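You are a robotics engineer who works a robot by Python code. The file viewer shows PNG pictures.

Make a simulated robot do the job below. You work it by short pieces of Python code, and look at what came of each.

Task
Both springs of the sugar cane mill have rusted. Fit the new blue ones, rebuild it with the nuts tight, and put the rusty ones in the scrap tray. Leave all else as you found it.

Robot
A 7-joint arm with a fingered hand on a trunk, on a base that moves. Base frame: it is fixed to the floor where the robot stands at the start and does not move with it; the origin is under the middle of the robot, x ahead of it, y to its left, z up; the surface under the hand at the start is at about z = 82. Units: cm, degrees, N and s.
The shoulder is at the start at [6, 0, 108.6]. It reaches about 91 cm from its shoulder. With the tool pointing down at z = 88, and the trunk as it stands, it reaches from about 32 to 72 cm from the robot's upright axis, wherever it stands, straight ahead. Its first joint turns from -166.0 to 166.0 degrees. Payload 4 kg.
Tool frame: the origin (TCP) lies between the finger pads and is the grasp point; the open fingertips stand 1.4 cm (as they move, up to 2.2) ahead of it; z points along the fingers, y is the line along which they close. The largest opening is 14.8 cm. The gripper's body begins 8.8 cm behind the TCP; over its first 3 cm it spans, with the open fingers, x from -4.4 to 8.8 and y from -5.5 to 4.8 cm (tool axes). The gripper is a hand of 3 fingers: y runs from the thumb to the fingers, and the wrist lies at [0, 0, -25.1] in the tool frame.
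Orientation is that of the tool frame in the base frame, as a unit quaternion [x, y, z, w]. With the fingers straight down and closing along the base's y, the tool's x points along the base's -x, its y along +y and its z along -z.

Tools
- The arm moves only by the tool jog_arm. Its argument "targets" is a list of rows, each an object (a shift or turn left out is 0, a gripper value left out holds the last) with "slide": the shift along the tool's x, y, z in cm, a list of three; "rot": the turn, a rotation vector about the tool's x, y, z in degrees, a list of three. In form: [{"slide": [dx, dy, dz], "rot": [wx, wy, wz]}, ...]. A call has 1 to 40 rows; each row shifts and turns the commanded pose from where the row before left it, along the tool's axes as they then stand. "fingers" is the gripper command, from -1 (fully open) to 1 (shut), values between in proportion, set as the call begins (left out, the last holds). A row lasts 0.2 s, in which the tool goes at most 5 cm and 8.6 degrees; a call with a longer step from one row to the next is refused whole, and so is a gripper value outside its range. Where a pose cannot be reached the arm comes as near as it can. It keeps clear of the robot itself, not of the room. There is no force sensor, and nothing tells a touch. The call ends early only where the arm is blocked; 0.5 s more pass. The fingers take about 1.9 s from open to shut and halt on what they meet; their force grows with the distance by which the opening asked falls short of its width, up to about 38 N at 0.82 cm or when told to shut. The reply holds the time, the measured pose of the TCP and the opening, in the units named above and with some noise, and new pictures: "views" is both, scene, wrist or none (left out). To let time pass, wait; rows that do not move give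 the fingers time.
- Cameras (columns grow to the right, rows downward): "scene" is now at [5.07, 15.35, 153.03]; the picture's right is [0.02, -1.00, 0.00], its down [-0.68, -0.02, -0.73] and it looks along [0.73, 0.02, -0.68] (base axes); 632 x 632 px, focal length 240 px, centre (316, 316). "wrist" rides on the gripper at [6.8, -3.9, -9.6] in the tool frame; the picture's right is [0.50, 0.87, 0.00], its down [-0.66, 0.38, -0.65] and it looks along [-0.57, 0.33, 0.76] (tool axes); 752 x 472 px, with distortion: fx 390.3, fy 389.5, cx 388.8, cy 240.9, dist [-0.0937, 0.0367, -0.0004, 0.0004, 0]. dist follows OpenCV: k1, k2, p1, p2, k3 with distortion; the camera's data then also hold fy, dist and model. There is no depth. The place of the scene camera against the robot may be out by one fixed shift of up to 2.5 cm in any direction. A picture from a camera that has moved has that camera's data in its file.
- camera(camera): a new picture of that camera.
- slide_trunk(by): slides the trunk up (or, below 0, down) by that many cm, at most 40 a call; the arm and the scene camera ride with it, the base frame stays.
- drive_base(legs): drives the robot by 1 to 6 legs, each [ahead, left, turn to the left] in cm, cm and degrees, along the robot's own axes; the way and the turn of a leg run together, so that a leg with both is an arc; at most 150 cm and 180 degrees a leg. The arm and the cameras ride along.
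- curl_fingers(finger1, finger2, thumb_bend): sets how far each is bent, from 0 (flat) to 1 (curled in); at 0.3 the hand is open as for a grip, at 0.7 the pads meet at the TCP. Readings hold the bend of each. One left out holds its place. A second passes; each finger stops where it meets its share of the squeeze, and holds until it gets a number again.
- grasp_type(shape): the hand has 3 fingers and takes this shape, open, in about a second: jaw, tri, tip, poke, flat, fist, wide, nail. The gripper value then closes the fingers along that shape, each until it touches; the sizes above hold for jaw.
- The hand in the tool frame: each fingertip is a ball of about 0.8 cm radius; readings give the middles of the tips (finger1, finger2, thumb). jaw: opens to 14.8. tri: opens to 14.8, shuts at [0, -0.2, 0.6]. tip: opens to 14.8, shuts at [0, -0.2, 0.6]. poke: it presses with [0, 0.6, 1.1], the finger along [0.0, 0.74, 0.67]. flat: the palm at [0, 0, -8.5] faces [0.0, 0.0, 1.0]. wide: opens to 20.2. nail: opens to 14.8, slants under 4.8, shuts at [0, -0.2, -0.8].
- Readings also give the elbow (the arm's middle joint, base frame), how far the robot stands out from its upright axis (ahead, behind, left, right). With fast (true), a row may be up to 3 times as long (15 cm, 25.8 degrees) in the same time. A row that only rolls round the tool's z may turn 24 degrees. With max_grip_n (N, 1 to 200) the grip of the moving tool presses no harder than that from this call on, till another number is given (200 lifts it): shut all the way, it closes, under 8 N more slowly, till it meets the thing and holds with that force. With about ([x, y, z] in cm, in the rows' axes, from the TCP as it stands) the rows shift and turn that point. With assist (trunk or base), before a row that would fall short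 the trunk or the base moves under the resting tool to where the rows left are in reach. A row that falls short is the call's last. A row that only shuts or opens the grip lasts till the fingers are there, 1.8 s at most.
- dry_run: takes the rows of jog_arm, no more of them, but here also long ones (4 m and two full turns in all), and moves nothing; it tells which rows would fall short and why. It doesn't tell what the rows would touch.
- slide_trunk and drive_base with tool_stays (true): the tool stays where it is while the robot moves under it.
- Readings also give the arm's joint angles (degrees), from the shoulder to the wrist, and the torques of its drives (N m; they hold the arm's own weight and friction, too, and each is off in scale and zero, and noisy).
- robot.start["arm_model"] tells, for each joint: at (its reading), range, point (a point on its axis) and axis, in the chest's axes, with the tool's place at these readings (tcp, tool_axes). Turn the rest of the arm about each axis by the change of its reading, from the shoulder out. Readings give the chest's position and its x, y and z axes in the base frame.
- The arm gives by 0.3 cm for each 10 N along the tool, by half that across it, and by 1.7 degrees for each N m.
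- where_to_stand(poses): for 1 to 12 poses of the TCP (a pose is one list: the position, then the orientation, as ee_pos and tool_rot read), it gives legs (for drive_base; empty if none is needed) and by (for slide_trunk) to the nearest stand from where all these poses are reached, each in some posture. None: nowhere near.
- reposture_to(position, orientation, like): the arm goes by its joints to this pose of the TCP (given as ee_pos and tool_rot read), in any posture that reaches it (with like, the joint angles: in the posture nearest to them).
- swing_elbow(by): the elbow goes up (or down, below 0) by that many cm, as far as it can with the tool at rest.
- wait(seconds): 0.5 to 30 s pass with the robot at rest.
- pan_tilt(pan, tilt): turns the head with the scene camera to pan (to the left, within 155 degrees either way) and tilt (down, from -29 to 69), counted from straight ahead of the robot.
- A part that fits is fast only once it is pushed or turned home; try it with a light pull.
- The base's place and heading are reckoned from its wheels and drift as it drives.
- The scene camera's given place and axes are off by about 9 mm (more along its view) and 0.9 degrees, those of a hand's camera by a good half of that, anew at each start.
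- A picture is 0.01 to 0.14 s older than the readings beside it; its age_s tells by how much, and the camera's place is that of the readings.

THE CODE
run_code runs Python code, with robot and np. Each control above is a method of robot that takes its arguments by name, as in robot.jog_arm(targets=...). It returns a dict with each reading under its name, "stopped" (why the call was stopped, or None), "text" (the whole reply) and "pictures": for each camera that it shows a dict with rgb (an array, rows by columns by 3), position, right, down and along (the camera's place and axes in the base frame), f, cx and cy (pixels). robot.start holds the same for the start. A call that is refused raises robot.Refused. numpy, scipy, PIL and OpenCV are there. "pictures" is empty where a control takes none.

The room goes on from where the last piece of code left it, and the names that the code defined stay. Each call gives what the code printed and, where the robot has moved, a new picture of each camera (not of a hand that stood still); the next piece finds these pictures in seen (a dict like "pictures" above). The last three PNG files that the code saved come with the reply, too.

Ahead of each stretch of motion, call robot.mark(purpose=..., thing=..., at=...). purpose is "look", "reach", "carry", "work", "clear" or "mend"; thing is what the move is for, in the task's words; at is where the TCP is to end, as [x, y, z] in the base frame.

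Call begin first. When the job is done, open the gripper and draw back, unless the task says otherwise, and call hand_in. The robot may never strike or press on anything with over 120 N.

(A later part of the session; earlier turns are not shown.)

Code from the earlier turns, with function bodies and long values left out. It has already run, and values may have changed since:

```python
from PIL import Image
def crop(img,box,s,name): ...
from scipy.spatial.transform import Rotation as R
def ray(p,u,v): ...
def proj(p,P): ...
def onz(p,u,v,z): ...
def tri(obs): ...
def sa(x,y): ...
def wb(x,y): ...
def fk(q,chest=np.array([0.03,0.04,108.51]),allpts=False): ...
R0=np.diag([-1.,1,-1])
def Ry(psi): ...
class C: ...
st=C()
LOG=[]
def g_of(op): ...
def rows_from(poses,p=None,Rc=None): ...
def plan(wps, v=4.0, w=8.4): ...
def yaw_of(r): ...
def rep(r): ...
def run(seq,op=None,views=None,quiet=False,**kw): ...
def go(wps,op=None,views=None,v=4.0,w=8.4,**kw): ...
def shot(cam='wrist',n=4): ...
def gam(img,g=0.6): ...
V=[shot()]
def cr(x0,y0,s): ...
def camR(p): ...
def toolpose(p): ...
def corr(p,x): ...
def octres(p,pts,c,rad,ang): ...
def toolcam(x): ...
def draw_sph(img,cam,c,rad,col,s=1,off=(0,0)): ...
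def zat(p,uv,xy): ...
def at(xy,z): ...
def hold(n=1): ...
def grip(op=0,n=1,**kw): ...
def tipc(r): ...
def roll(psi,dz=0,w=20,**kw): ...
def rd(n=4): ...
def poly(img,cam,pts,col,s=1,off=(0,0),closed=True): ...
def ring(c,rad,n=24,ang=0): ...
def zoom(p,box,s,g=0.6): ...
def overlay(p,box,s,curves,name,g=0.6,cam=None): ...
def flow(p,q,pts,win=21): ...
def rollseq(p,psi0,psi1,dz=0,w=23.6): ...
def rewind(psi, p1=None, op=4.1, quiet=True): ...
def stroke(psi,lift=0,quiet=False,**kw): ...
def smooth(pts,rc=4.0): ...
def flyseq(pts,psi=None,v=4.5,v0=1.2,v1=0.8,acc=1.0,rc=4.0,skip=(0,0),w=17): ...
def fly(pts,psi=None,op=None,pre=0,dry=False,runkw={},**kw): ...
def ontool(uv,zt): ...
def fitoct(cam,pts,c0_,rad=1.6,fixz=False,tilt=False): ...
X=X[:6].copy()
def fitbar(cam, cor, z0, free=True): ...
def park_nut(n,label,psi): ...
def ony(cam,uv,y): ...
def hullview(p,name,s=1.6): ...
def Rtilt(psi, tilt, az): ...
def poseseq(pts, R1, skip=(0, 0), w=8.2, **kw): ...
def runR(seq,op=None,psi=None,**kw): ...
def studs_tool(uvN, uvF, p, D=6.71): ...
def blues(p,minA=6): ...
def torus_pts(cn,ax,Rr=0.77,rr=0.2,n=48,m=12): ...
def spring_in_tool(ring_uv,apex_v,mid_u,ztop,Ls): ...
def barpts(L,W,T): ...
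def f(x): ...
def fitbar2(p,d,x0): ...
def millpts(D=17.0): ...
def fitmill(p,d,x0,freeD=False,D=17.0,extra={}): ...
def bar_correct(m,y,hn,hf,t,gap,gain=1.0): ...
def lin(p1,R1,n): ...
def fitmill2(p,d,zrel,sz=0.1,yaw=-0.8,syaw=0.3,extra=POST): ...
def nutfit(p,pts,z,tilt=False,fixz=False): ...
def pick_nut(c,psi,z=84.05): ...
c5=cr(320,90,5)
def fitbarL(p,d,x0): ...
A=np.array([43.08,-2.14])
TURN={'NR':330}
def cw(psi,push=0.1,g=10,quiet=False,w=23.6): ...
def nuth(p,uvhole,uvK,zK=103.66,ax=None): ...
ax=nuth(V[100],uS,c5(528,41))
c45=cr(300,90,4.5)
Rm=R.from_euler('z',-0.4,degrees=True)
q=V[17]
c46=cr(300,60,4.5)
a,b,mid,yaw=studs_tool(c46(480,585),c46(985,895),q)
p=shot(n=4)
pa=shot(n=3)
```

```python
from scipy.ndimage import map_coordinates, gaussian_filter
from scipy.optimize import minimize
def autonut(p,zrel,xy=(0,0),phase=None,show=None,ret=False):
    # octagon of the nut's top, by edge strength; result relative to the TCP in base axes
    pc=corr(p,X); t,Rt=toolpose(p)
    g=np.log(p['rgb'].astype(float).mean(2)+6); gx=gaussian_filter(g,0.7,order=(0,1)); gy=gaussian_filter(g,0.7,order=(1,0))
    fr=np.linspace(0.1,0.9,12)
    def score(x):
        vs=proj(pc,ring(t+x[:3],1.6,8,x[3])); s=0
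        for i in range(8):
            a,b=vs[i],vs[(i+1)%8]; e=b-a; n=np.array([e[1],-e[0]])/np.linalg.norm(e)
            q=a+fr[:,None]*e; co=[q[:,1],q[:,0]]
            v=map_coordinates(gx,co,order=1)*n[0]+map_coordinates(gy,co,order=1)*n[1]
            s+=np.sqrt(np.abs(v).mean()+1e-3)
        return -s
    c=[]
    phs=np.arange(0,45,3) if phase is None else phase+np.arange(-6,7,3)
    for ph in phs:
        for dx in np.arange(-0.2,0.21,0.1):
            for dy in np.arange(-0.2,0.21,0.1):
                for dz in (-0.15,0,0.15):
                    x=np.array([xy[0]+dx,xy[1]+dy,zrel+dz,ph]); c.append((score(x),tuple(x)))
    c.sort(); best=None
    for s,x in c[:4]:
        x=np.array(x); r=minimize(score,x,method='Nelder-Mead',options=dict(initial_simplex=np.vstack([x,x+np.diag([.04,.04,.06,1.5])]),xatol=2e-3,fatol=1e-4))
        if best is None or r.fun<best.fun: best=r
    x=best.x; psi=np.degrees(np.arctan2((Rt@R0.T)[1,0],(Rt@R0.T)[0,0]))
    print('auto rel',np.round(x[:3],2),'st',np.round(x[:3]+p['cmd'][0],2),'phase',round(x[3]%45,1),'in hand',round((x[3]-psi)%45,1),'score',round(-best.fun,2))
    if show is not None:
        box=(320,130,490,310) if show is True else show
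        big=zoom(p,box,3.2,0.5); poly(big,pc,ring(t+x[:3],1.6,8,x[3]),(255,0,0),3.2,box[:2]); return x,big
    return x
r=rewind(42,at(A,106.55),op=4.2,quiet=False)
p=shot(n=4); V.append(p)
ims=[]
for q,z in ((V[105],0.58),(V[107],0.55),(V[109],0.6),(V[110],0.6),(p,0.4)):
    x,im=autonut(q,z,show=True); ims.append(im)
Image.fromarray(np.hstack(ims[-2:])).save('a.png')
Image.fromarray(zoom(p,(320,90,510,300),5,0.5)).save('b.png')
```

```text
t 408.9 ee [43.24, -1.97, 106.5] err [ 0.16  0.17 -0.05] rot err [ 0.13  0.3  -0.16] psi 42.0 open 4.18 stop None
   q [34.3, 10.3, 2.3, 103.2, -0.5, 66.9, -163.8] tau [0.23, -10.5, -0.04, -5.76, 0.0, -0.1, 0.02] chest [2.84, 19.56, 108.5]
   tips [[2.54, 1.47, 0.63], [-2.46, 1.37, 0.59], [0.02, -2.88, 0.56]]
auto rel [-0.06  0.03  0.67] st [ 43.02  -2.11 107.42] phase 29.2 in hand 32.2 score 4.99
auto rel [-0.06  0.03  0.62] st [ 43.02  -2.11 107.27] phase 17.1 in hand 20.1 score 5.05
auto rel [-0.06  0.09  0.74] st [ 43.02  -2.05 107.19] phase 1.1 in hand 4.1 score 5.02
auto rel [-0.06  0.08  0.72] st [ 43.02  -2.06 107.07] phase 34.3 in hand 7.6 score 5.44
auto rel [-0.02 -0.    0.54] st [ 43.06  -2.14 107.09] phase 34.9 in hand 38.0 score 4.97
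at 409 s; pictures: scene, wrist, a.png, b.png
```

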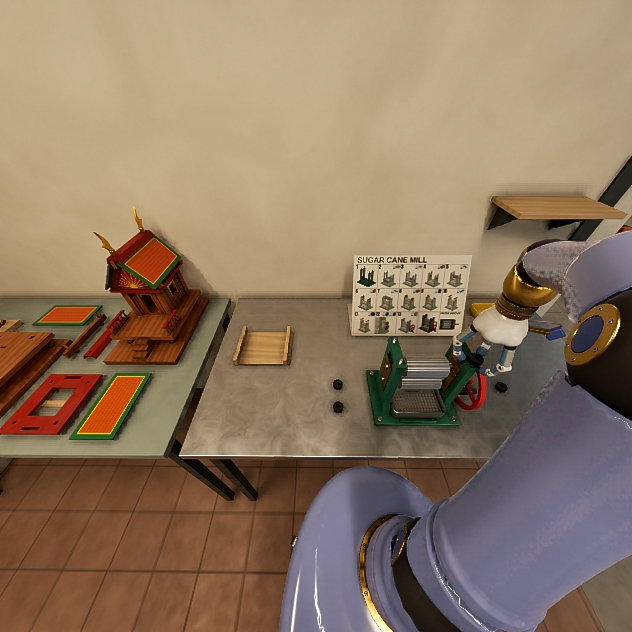

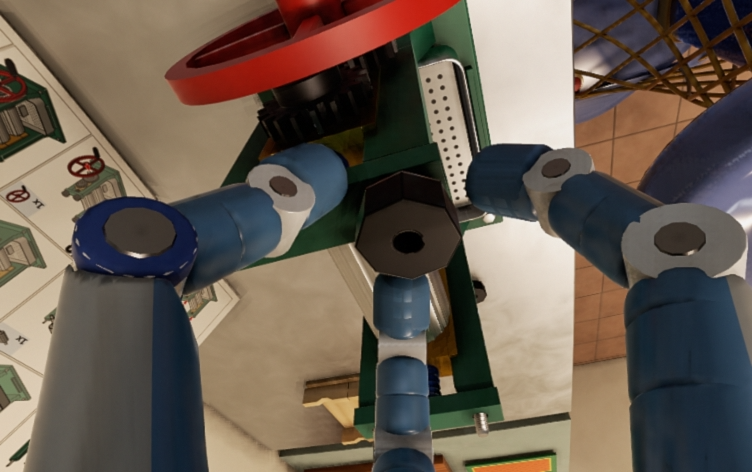

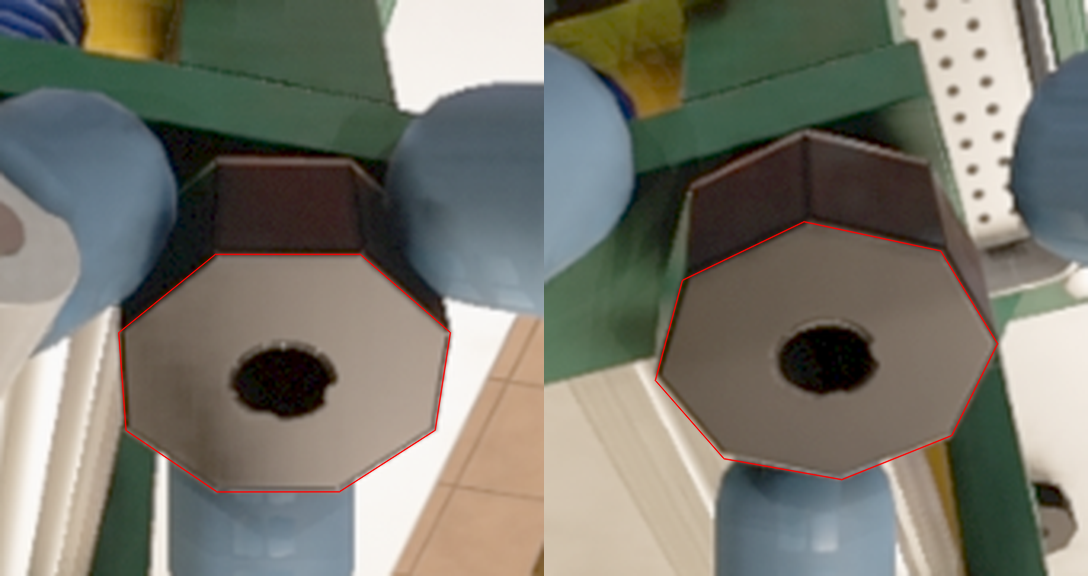

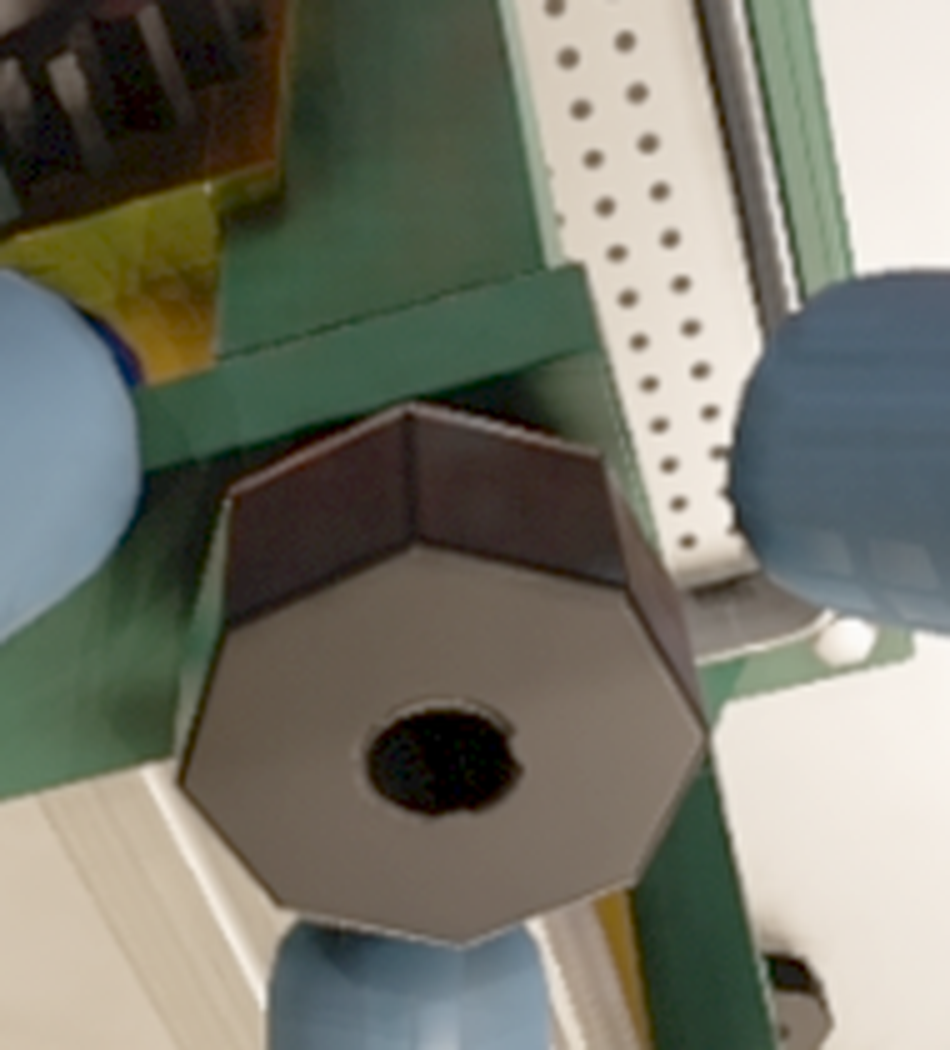

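```python
print('4',nuth(V[-1],c5(442,757),c5(584,264),ax=ax))
r=run(hold(1),op=0,max_grip_n=14)
p=shot(n=2); x=autonut(p,0.5); h0=(x[3]-st.psi)%45; ims=[]
for i in range(8):
    r=run(rollseq(st.p,st.psi,st.psi-40,w=20),quiet=True); TURN['NR']+=40
    p=shot(n=2); V.append(p); x,im=autonut(p,0.5,show=True); ims.append(im)
    lag=((x[3]-st.psi)-h0+10)%45-10
    print('psi',st.psi,'lag',round(lag,1),'tau',r['joint torques'],r['fingertips'],r['opening'])
    if lag>6: break
Image.fromarray(np.hstack(ims[-2:])).save('a.png')
```

```text
4 (np.float64(0.835220737675308), array([ 0., -0.]))
t 410.0 ee [43.25, -1.97, 106.48] err [ 0.17  0.17 -0.07] rot err [ 0.13  0.3  -0.27] psi 42.0 open 2.66 stop None
   q [34.3, 10.2, 2.3, 103.2, -0.5, 66.8, -163.5] tau [0.17, -9.9, -0.1, -6.47, -0.02, 0.02, 0.01] chest [2.84, 19.56, 108.5]
   tips [[1.77, 0.98, 0.71], [-1.81, 1.09, 0.47], [0.01, -1.96, 0.66]]
auto rel [-0.03  0.    0.52] st [ 43.05  -2.14 107.07] phase 33.9 in hand 37.3 score 4.96
auto rel [0.01 0.11 0.37] st [ 43.09  -2.03 106.92] phase 40.0 in hand 38.3 score 4.88
psi 2.0 lag 1.1 tau [0.14, -10.64, -0.01, -7.28, 0.1, -0.04, 0.0] [[1.77, 0.98, 0.71], [-1.78, 0.96, 0.44], [0.0, -1.96, 0.54]] 2.69
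auto rel [-0.13  0.07  0.56] st [ 42.95  -2.07 107.11] phase 44.2 in hand 37.3 score 5.02
psi -38.0 lag 0.3 tau [-0.1, -10.64, 0.05, -7.36, 0.08, -0.14, 0.11] [[1.77, 0.98, 0.71], [-1.78, 0.96, 0.44], [0.0, -1.96, 0.54]] 2.64
auto rel [-0.02  0.02  0.4 ] st [ 43.06  -2.12 106.95] phase 4.3 in hand 37.8 score 5.06
psi -78.0 lag 0.4 tau [-0.01, -10.56, 0.01, -7.99, 0.38, -0.53, 0.09] [[1.79, 0.86, 0.65], [-1.66, 0.98, 0.49], [-0.05, -2.03, 0.55]] 2.64
auto rel [0.01 0.01 0.42] st [ 43.09  -2.13 106.97] phase 11.7 in hand 39.9 score 4.74
psi -118.0 lag 2.8 tau [-0.34, -10.85, 0.02, -7.41, 0.33, -0.57, 0.09] [[1.79, 0.86, 0.65], [-1.66, 0.98, 0.49], [-0.05, -2.03, 0.55]] 2.62
auto rel [-0.07  0.01  0.5 ] st [ 43.01  -2.13 107.05] phase 37.2 in hand 14.9 score 5.68
psi -158.0 lag 23.3 tau [1.27, -10.77, -1.68, -7.48, -0.49, -0.63, 0.2] [[1.87, 0.53, 0.55], [-1.44, 1.28, 0.51], [0.1, -1.98, 0.54]] 2.62
at 414 s; pictures: scene, wrist, a.png
```

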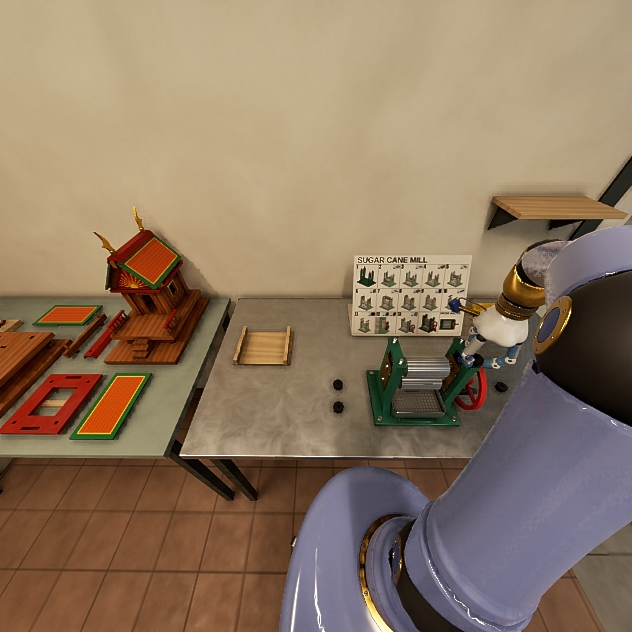

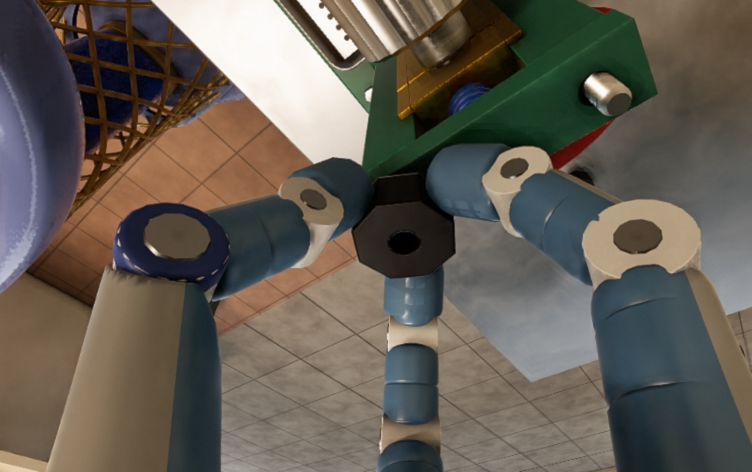

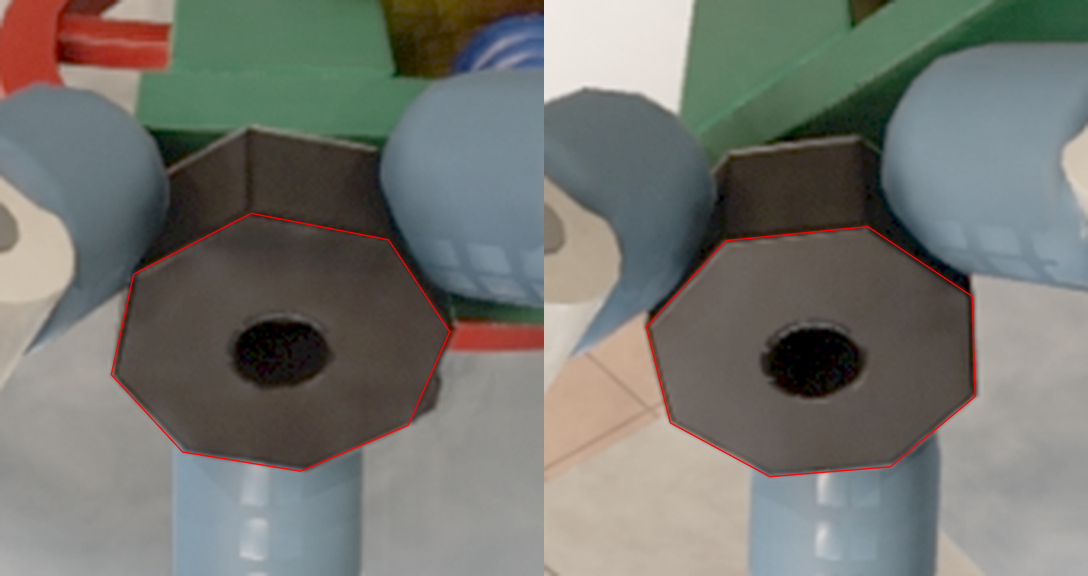

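```python
r=run(hold(1),op=0,max_grip_n=19)
p=shot(n=3); V.append(p); x,im0=autonut(p,0.5,show=True)
r=run(rollseq(st.p,st.psi,st.psi-12,w=6)); TURN['NR']+=12
p=shot(n=3); V.append(p); x,im=autonut(p,0.5,show=True)
Image.fromarray(np.hstack([im0,im])).save('a.png')
```

```text
t 415.1 ee [43.21, -1.91, 106.29] err [ 0.13  0.23 -0.26] rot err [0.38 0.42 0.37] psi -158.0 open 2.6 stop None
   q [17.0, 10.9, -17.4, 103.1, 3.6, 67.0, 32.0] tau [1.9, -10.97, -2.23, -7.42, -0.72, -0.33, 0.21] chest [2.87, 19.6, 108.5]
   tips [[1.78, 0.51, 0.46], [-1.64, 1.24, 0.52], [0.1, -1.98, 0.54]]
auto rel [-0.11  0.01  0.52] st [ 42.97  -2.13 107.07] phase 35.4 in hand 13.1 score 5.65
t 416.0 ee [43.28, -1.92, 106.48] err [ 0.2   0.22 -0.07] rot err [-0.04  0.46  0.1 ] psi -170.0 open 2.56 stop None
   q [15.6, 10.8, -18.6, 103.2, 3.5, 66.9, 44.5] tau [1.47, -11.59, -2.14, -7.43, -0.6, 0.15, 0.3] chest [3.02, 19.57, 108.69]
   tips [[1.66, 0.64, 0.46], [-1.74, 1.15, 0.45], [0.1, -1.98, 0.54]]
auto rel [-0.22 -0.02  0.48] st [ 42.86  -2.16 107.03] phase 19.7 in hand 9.6 score 5.32
at 416 s; pictures: scene, wrist, a.png
```

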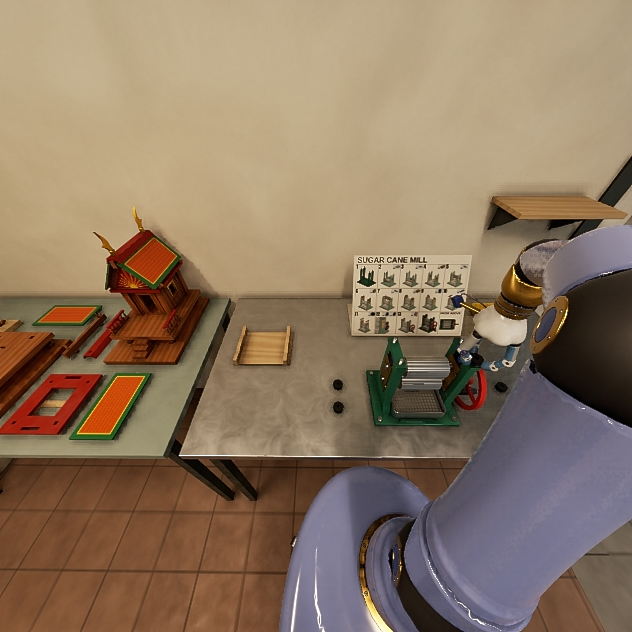

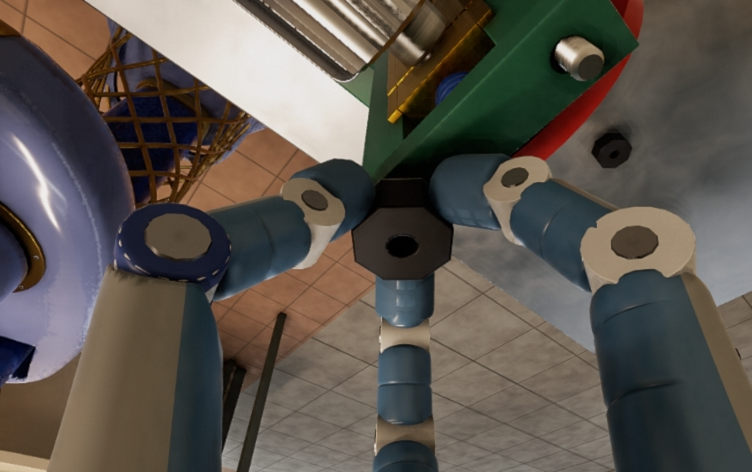

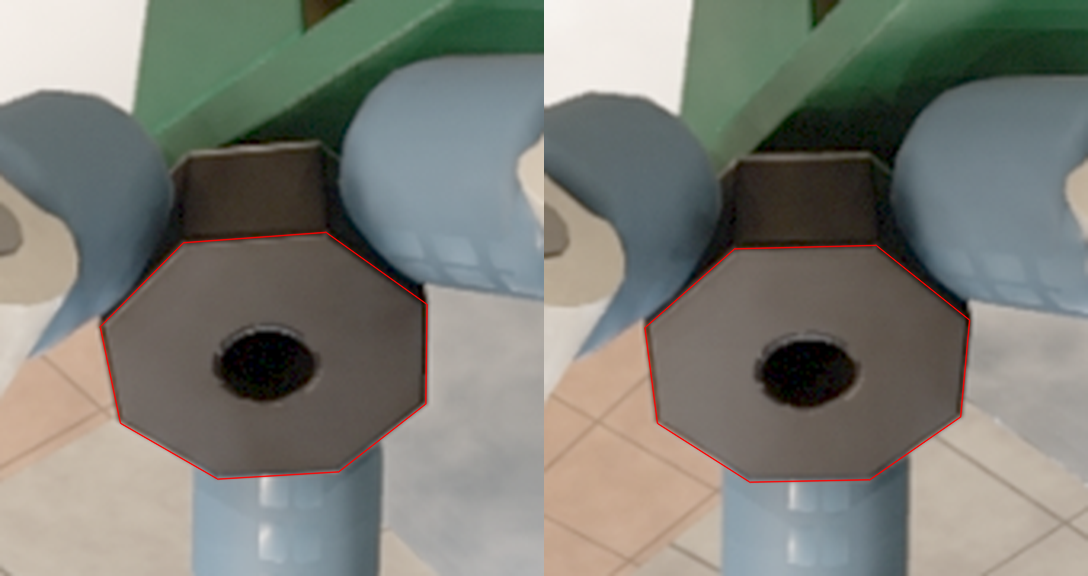

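```python
ims=[]; ph=x[3]
for i in range(6):
    r=run(rollseq(st.p,st.psi,st.psi-15,w=7.5),quiet=True); TURN['NR']+=15
    p=shot(n=2); V.append(p); x,im=autonut(p,0.5,show=True); ims.append(im)
    d=(ph-x[3]+12)%45-12; ph=x[3]
    print('psi',st.psi,'nut turned',round(d,1),'tau',r['joint torques'],r['fingertips'],r['opening'])
    if d<7: break
Image.fromarray(np.hstack(ims[-2:])).save('a.png')
```

```text
auto rel [-0.24  0.04  0.52] st [ 42.84  -2.1  107.07] phase 4.4 in hand 8.7 score 5.47
psi -185.0 nut turned 15.3 tau [1.82, -10.97, -2.41, -6.18, -0.7, 0.45, 0.38] [[1.65, 0.7, 0.58], [-1.91, 1.12, 0.58], [0.1, -1.98, 0.54]] 2.61
auto rel [-0.23  0.09  0.52] st [ 42.85  -2.05 107.07] phase 35.1 in hand 9.6 score 5.43
psi -200.0 nut turned 14.3 tau [0.91, -10.97, -2.07, -5.45, -0.17, 0.69, 0.52] [[1.65, 0.7, 0.58], [-1.91, 1.12, 0.58], [0.0, -1.86, 0.54]] 2.61
auto rel [-0.27  0.12  0.42] st [ 42.81  -2.02 106.97] phase 22.0 in hand 11.3 score 5.33
psi -215.0 nut turned 13.1 tau [0.59, -11.55, -1.93, -6.15, -0.06, 0.68, 0.6] [[1.65, 0.7, 0.58], [-1.91, 1.12, 0.58], [0.0, -1.86, 0.54]] 2.61
auto rel [-0.2   0.13  0.45] st [ 42.88  -2.01 107.  ] phase 13.5 in hand 17.5 score 5.39
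psi -230.0 nut turned 8.6 tau [0.28, -11.58, -1.52, -5.82, 0.17, 0.98, 0.67] [[1.66, 0.6, 0.48], [-1.82, 1.23, 0.51], [0.0, -1.86, 0.54]] 2.62
auto rel [-0.19  0.23  0.37] st [ 42.89  -1.91 106.92] phase 6.1 in hand 25.3 score 5.15
psi -245.0 nut turned 7.4 tau [-0.06, -11.24, -0.89, -6.6, 0.52, 0.73, 0.7] [[1.79, 0.5, 0.5], [-1.77, 1.34, 0.51], [0.0, -1.86, 0.54]] 2.62
auto rel [-0.18  0.21  0.46] st [ 42.9   -1.93 107.01] phase 42.5 in hand 31.6 score 5.08
psi -260.0 nut turned 8.6 tau [0.08, -10.27, -1.24, -6.09, 0.49, 0.92, 0.78] [[1.75, 0.28, 0.46], [-1.6, 1.46, 0.48], [0.0, -1.86, 0.54]] 2.58
at 421 s; pictures: scene, wrist, a.png
```

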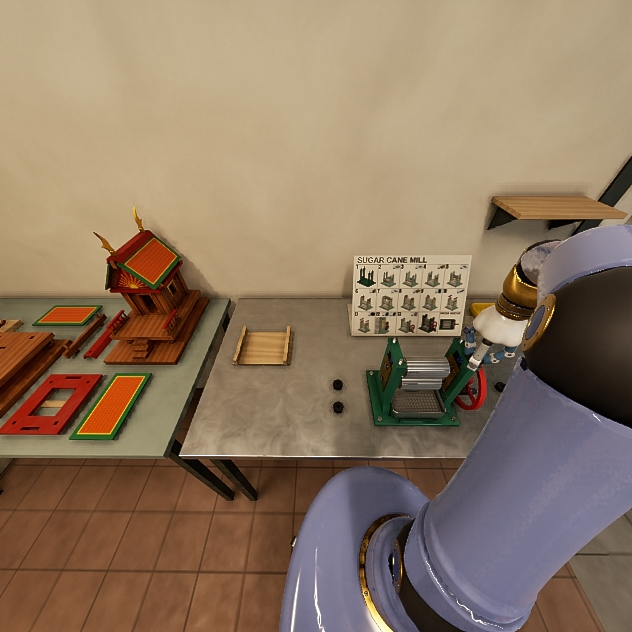

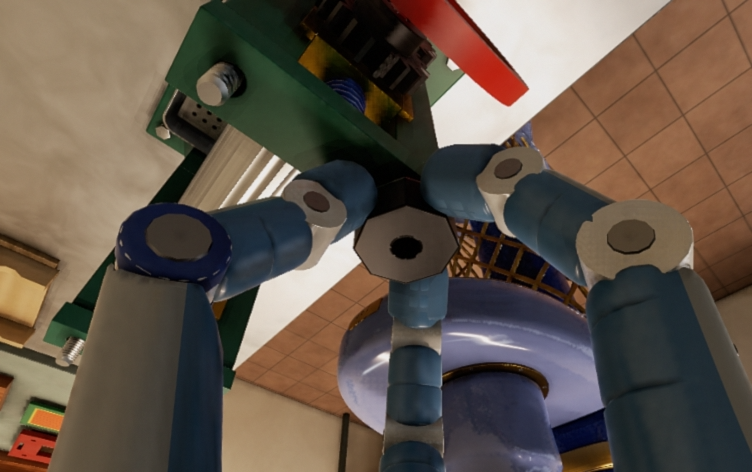

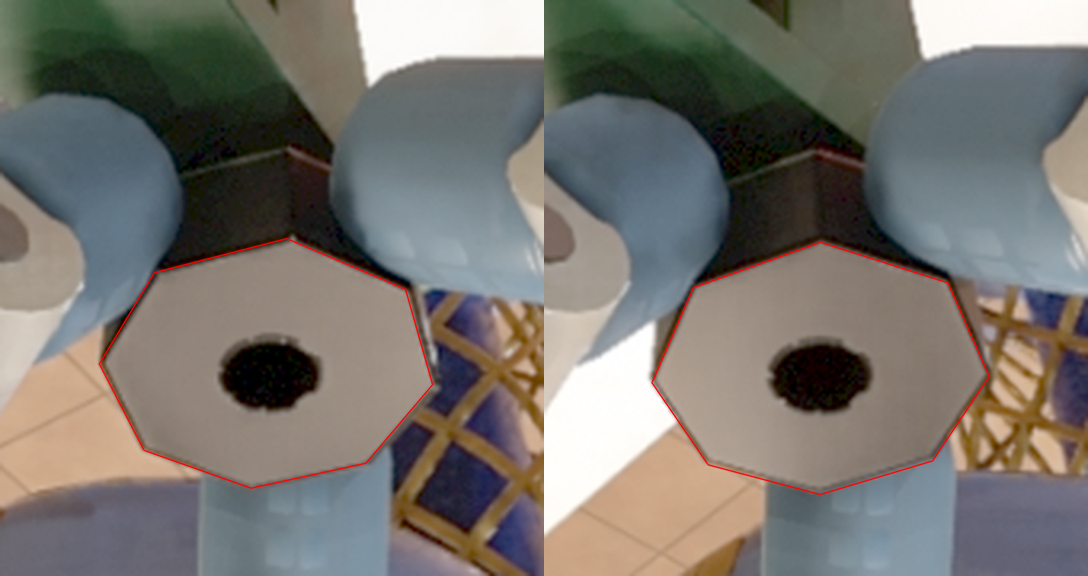

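```python
for r_ in LOG:
    if 136<r_['time_s']<165 or 182<r_['time_s']<200: print(r_['time_s'],r_['joint angles'][6],r_['joint torques'],r_['opening'],r_['fingertips'])
Image.fromarray(zoom(V[-1],(150,0,530,310),2.8,0.6)).save('a.png')
```

```text
138.4 131.0 [-0.01, -11.25, -6.55, -3.63, 0.03, -0.07, -0.03] 7.65 [[4.04, 2.25, 0.59], [-3.92, 2.25, 0.65], [-0.03, -4.76, 0.5]]
140.0 157.2 [-0.16, -11.63, -6.78, -3.22, -0.04, -0.05, -0.01] 4.31 [[2.43, 1.56, 0.59], [-2.49, 1.45, 0.63], [-0.04, -2.91, 0.6]]
144.7 -165.0 [6.4, -10.62, -7.24, -1.65, -3.85, 4.5, 0.07] 2.14 [[0.87, -1.81, -0.68], [0.34, 2.16, -0.06], [-0.06, -1.23, 0.21]]
146.6 -164.8 [0.05, -8.05, -1.12, -6.15, -0.01, 0.0, 0.03] 4.69 [[2.66, 1.52, 0.6], [-2.67, 1.56, 0.64], [0.03, -3.1, 0.67]]
150.9 159.3 [0.43, -11.7, -6.51, -3.4, -0.08, -0.03, -0.03] 4.21 [[2.61, 1.47, 0.67], [-2.51, 1.52, 0.64], [0.02, -2.93, 0.57]]
155.8 -162.4 [-0.08, -8.59, -0.9, -5.63, -0.18, -0.18, -0.03] 2.63 [[1.79, 0.97, 0.43], [-1.84, 1.1, 0.56], [0.03, -2.03, 0.61]]
160.7 159.8 [0.57, -11.68, -6.33, -3.53, -0.07, 0.01, -0.01] 4.24 [[2.54, 1.56, 0.63], [-2.49, 1.46, 0.59], [0.02, -2.98, 0.64]]
184.0 148.7 [-0.22, -12.44, -6.73, -3.27, -0.07, -0.11, -0.03] 4.25 [[2.57, 1.54, 0.55], [-2.53, 1.42, 0.6], [-0.01, -2.96, 0.58]]
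185.1 161.7 [0.37, -12.87, -6.85, -2.93, 0.04, -0.08, 0.04] 4.25 [[2.57, 1.54, 0.55], [-2.53, 1.42, 0.6], [-0.01, -2.96, 0.58]]
187.5 141.3 [-0.44, -13.66, -7.65, -3.87, 0.09, 0.41, -0.03] 2.59 [[1.76, 1.08, 0.59], [-1.79, 0.95, 0.49], [0.01, -2.1, 0.59]]
191.1 -164.3 [-0.47, -12.5, -0.56, -7.34, 0.42, -0.14, 0.04] 2.65 [[1.76, 1.08, 0.59], [-1.79, 0.95, 0.49], [0.01, -2.1, 0.59]]
196.2 165.0 [-0.01, -13.5, -6.72, -2.83, -0.08, -0.1, -0.02] 4.09 [[2.62, 1.53, 0.64], [-2.51, 1.41, 0.63], [0.1, -2.98, 0.67]]
at 421 s; pictures: a.png
```

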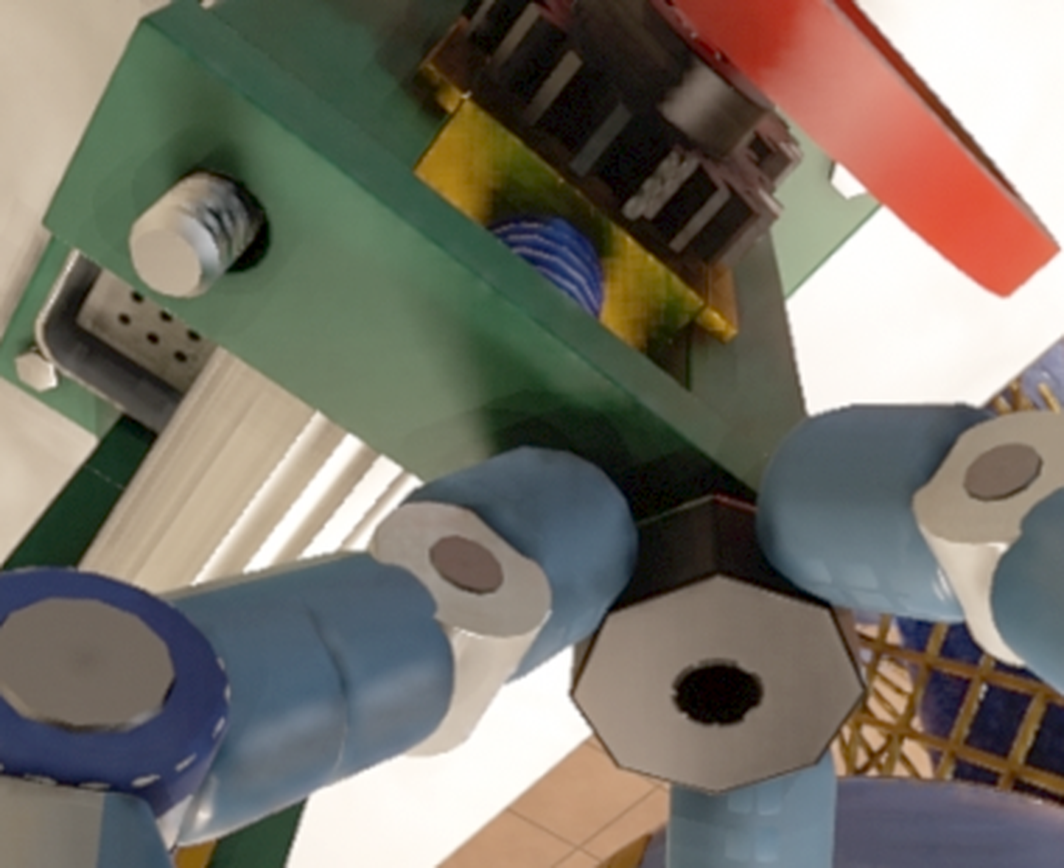

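```python
robot.mark(purpose='clear',thing='near right nut',at=list(at(A,111)))
r=run(hold(1),op=4.8,max_grip_n=12)
p=shot(n=4); V.append(p); x,im=autonut(p,0.4,show=True)
Image.fromarray(zoom(p,(300,90,520,300),4.5,0.5)).save('a.png')
```

```text
t 422.1 ee [43.22, -2.11, 106.58] err [0.14 0.03 0.03] rot err [-0.01  0.16 -0.02] psi -260.0 open 4.95 stop None
   q [10.6, 11.0, -24.7, 103.3, 5.0, 66.9, 133.1] tau [0.26, -9.17, -0.82, -6.16, 0.01, -0.04, 0.0] chest [2.85, 19.54, 108.65]
   tips [[2.79, 1.58, 0.63], [-2.7, 1.6, 0.55], [-0.03, -3.16, 0.52]]
auto rel [-0.05  0.11  0.32] st [ 43.03  -2.03 106.87] phase 43.1 in hand 33.2 score 5.38
at 422 s; pictures: scene, wrist, a.png
```

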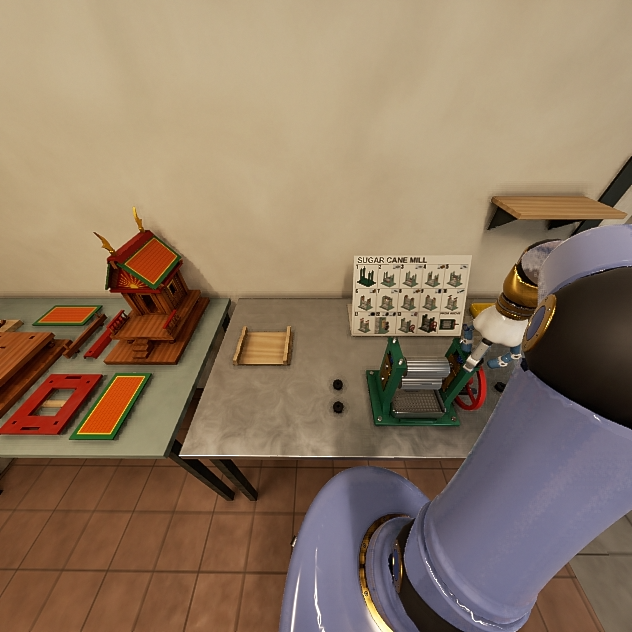

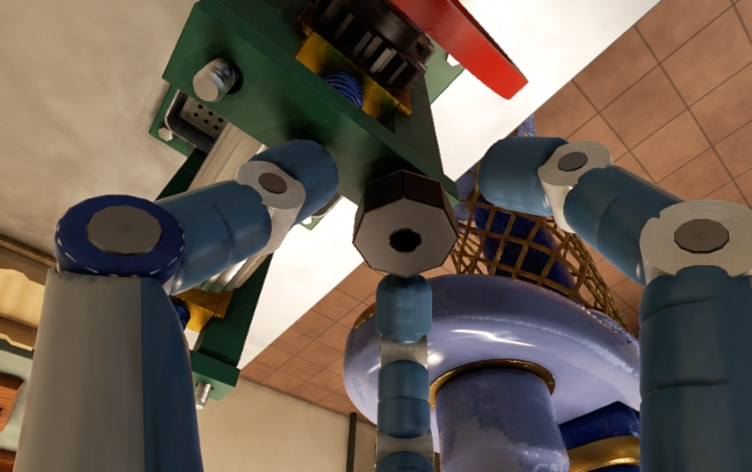

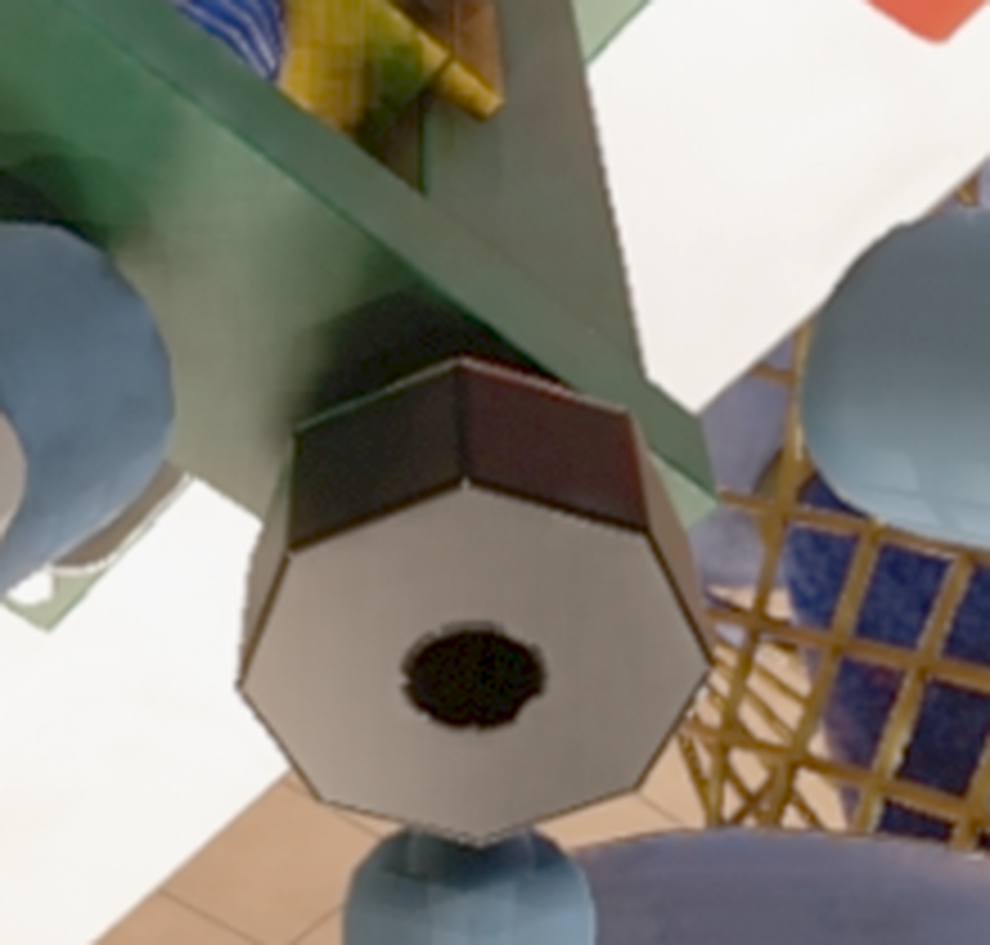

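```python
print(nuth(V[-1],c45(474,676),c45(699,417),ax=ax))
Image.fromarray(np.hstack([zoom(V[3],(385,212,430,252),12,0.4),zoom(V[-1],(383,220,428,260),12,0.4)])).save('a.png')
cF=np.array([49.28,-23.36])
q=V[98] if len(V)>98 else None
for i in range(96,101): print(i,V[i]['cmd'][0],V[i]['read']['time_s'])
```

```text
(np.float64(0.8197428287388755), array([0.02, 0.02]))
96 [ 43.52  -2.04 105.04] 359.4
97 [ 43.52  -2.04 104.94] 361.4
98 [ 41.9 -23.4  87. ] 365.1
99 [ 42.21 -23.65  84.05] 367.5
100 [ 43.04  -2.1  110.6 ] 370.7
at 422 s; pictures: a.png
```

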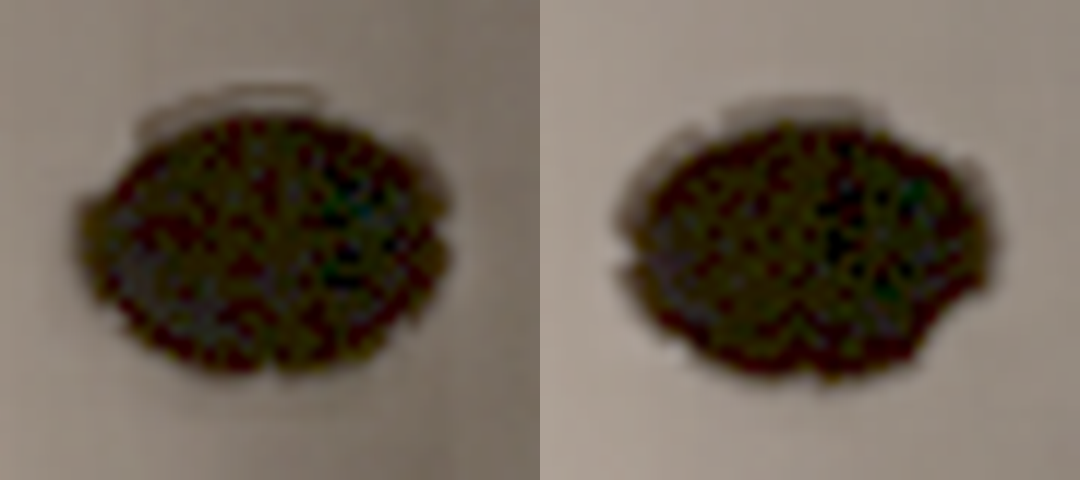

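```python
ims=[]
for i in (98,99):
    q=V[i]; x,im=autonut(q,84.2-q['cmd'][0][2],xy=cF-q['cmd'][0][:2],show=(240,220,410,400)); ims.append(im)
Image.fromarray(np.hstack(ims)).save('a.png')
```

```text
auto rel [ 7.17 -0.05 -2.68] st [ 49.07 -23.45  84.32] phase 18.7 in hand 13.6 score 5.44
auto rel [6.87 0.3  0.29] st [ 49.07 -23.35  84.34] phase 19.9 in hand 17.1 score 5.26
at 422 s; pictures: a.png
```

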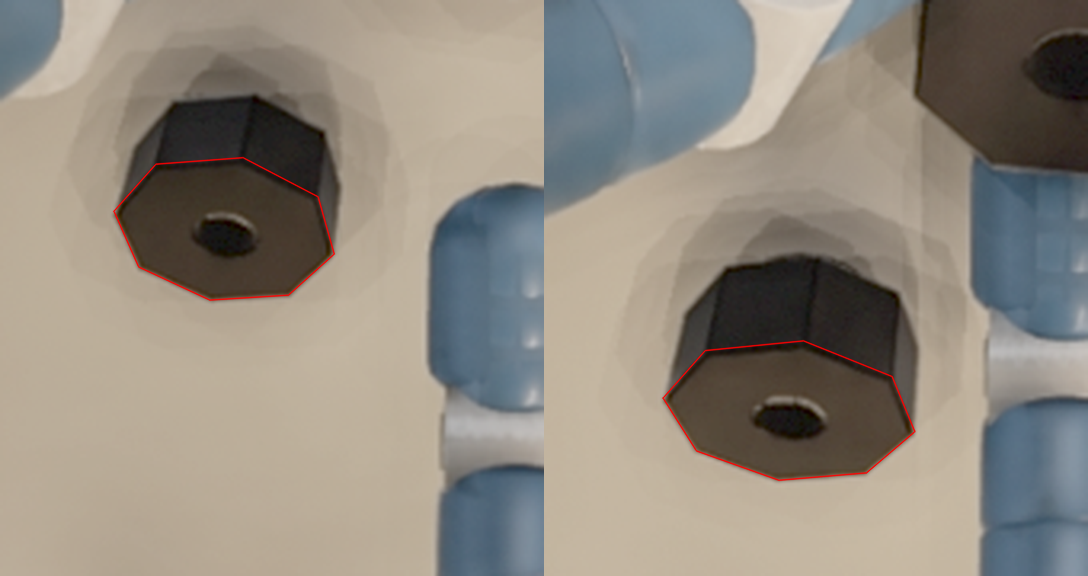

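```python
cF=np.array([49.25,-23.35])
robot.mark(purpose='reach',thing='far right nut',at=list(at(cF,84.05)))
seq=flyseq([at(st.p,112.5),at(cF,109),at(cF,86.8)],19.3,skip=(2.5,2),w=17)
print(len(seq),[tuple(np.round(q,1)) for q,_ in seq[:8]])
d=robot.dry_run(targets=rows_from([(q,Ry(ps)) for q,ps in seq]))['text']; print(d)
assert d.startswith('every row')
r=run(seq,op=5.0,fast=True)
p=shot(n=3); V.append(p); x,im=autonut(p,84.25-st.p[2],show=(320,80,490,260)); Image.fromarray(im).save('a.png')
```

```text
20 [(np.float64(43.1), np.float64(-2.1), np.float64(108.2)), (np.float64(43.1), np.float64(-2.3), np.float64(110.7)), (np.float64(43.7), np.float64(-4.2), np.float64(112.0)), (np.float64(44.4), np.float64(-6.6), np.float64(111.8)), (np.float64(45.1), np.float64(-9.0), np.float64(111.4)), (np.float64(45.8), np.float64(-11.4), np.float64(111.0)), (np.float64(46.5), np.float64(-13.8), np.float64(110.6)), (np.float64(47.1), np.float64(-16.1), np.float64(110.2))]
every row is in reach
fingertips at the last pose, as now bent (base frame): [[46.1, -22.7, 86.1], [51.3, -20.9, 86.1], [50.3, -26.3, 86.2]]
t 426.5 ee [49.23, -23.34, 86.56] err [-0.02  0.01 -0.24] rot err [ 0.43  0.19 -0.3 ] psi 19.3 open 5.06 stop None
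   q [56.8, 55.7, 18.7, 66.9, -17.6, 60.6, -146.2] tau [0.05, -18.76, 1.44, -5.41, 0.0, -0.1, 0.04] chest [2.87, 19.52, 108.65]
   tips [[2.75, 1.74, 0.67], [-2.78, 1.61, 0.56], [-0.03, -3.16, 0.52]]
auto rel [-0.02  0.22 -2.49] st [ 49.23 -23.13  84.31] phase 19.7 in hand 0.5 score 5.65
at 427 s; pictures: scene, wrist, a.png
```

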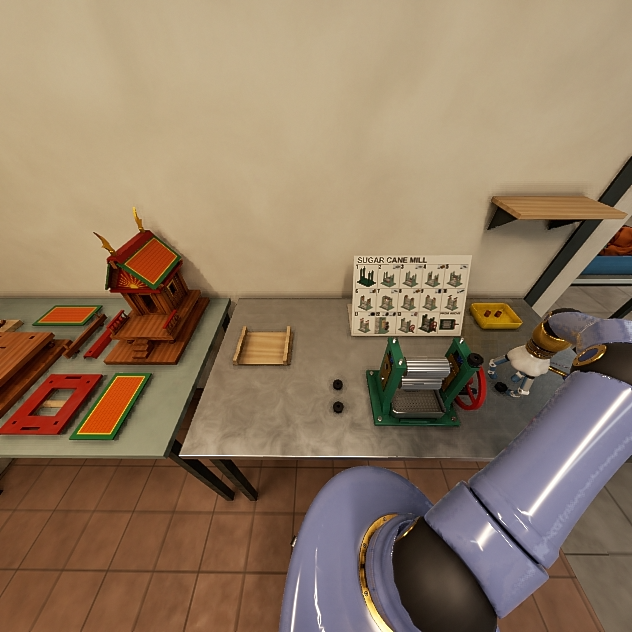

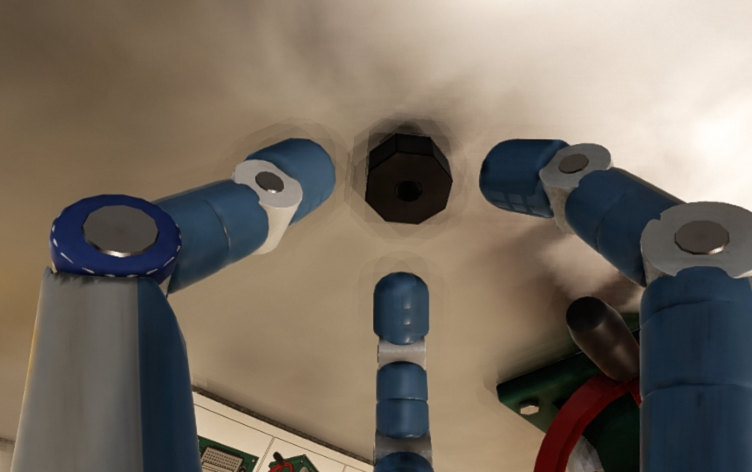

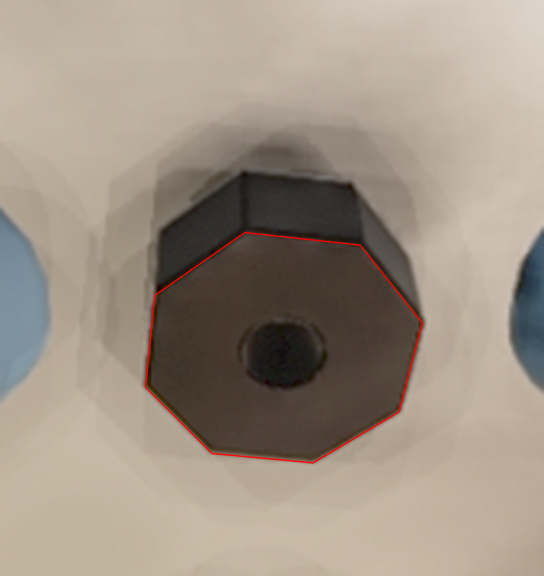

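```python
cF=np.array([49.27,-23.12])
p=pick_nut(cF,19.5)
x,im0=autonut(p,0.3,show=True)
assert 2.3<st.last['opening']<3.1 and np.abs(x[:2]).max()<0.3
S=np.array([49.78,-2.15])
robot.mark(purpose='carry',thing='far right nut',at=list(at(S,106.9)))
r=run(flyseq([at(cF,111.5),at(S,110.6)],45,skip=(4,2),rc=7,w=8.4,v0=0.8))
p=shot(n=4); V.append(p)
x,im=autonut(p,0.3,show=True)
Image.fromarray(np.hstack([im0,im])).save('a.png')
Image.fromarray(zoom(p,(310,80,600,290),3.7,0.7)).save('b.png')
print([l for l in r['text'].split('\n') if 'allow' in l or 'elbow' in l])
```

```text
t 428.9 ee [49.2, -23.1, 83.98] err [-0.07  0.02 -0.07] rot err [ 0.41  0.3  -0.39] psi 19.5 open 2.62 stop None
   q [56.4, 57.7, 18.2, 67.9, -18.2, 57.5, -145.4] tau [0.22, -18.35, 1.68, -5.53, -0.01, 0.0, 0.01] chest [2.85, 19.53, 108.65]
   tips [[1.88, 1.06, 0.57], [-1.89, 1.11, 0.57], [0.0, -1.94, 0.64]]
auto rel [-0.12  0.15  0.39] st [ 49.15 -22.97  84.44] phase 16.0 in hand 42.1 score 5.09
t 432.3 ee [49.8, -1.99, 110.57] err [ 0.02  0.16 -0.03] rot err [ 0.21  0.09 -0.08] psi 45.0 open 2.52 stop None
   q [51.3, 20.4, 31.3, 84.9, -10.5, 77.7, -154.4] tau [0.38, -11.31, 1.5, -6.51, 0.03, 0.05, 0.01] chest [2.85, 19.53, 108.65]
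   tips [[1.86, 1.09, 0.64], [-1.9, 1.21, 0.49], [0.0, -1.94, 0.64]]
auto rel [-0.15  0.19  0.38] st [ 49.63  -1.96 110.98] phase 43.2 in hand 43.2 score 5.27
['elbow: [19.51, 8.87, 139.07]', "joints allow a turn about the tool's z of: [340.0, -20.0]"]
at 432 s; pictures: scene, wrist, a.png, b.png
```

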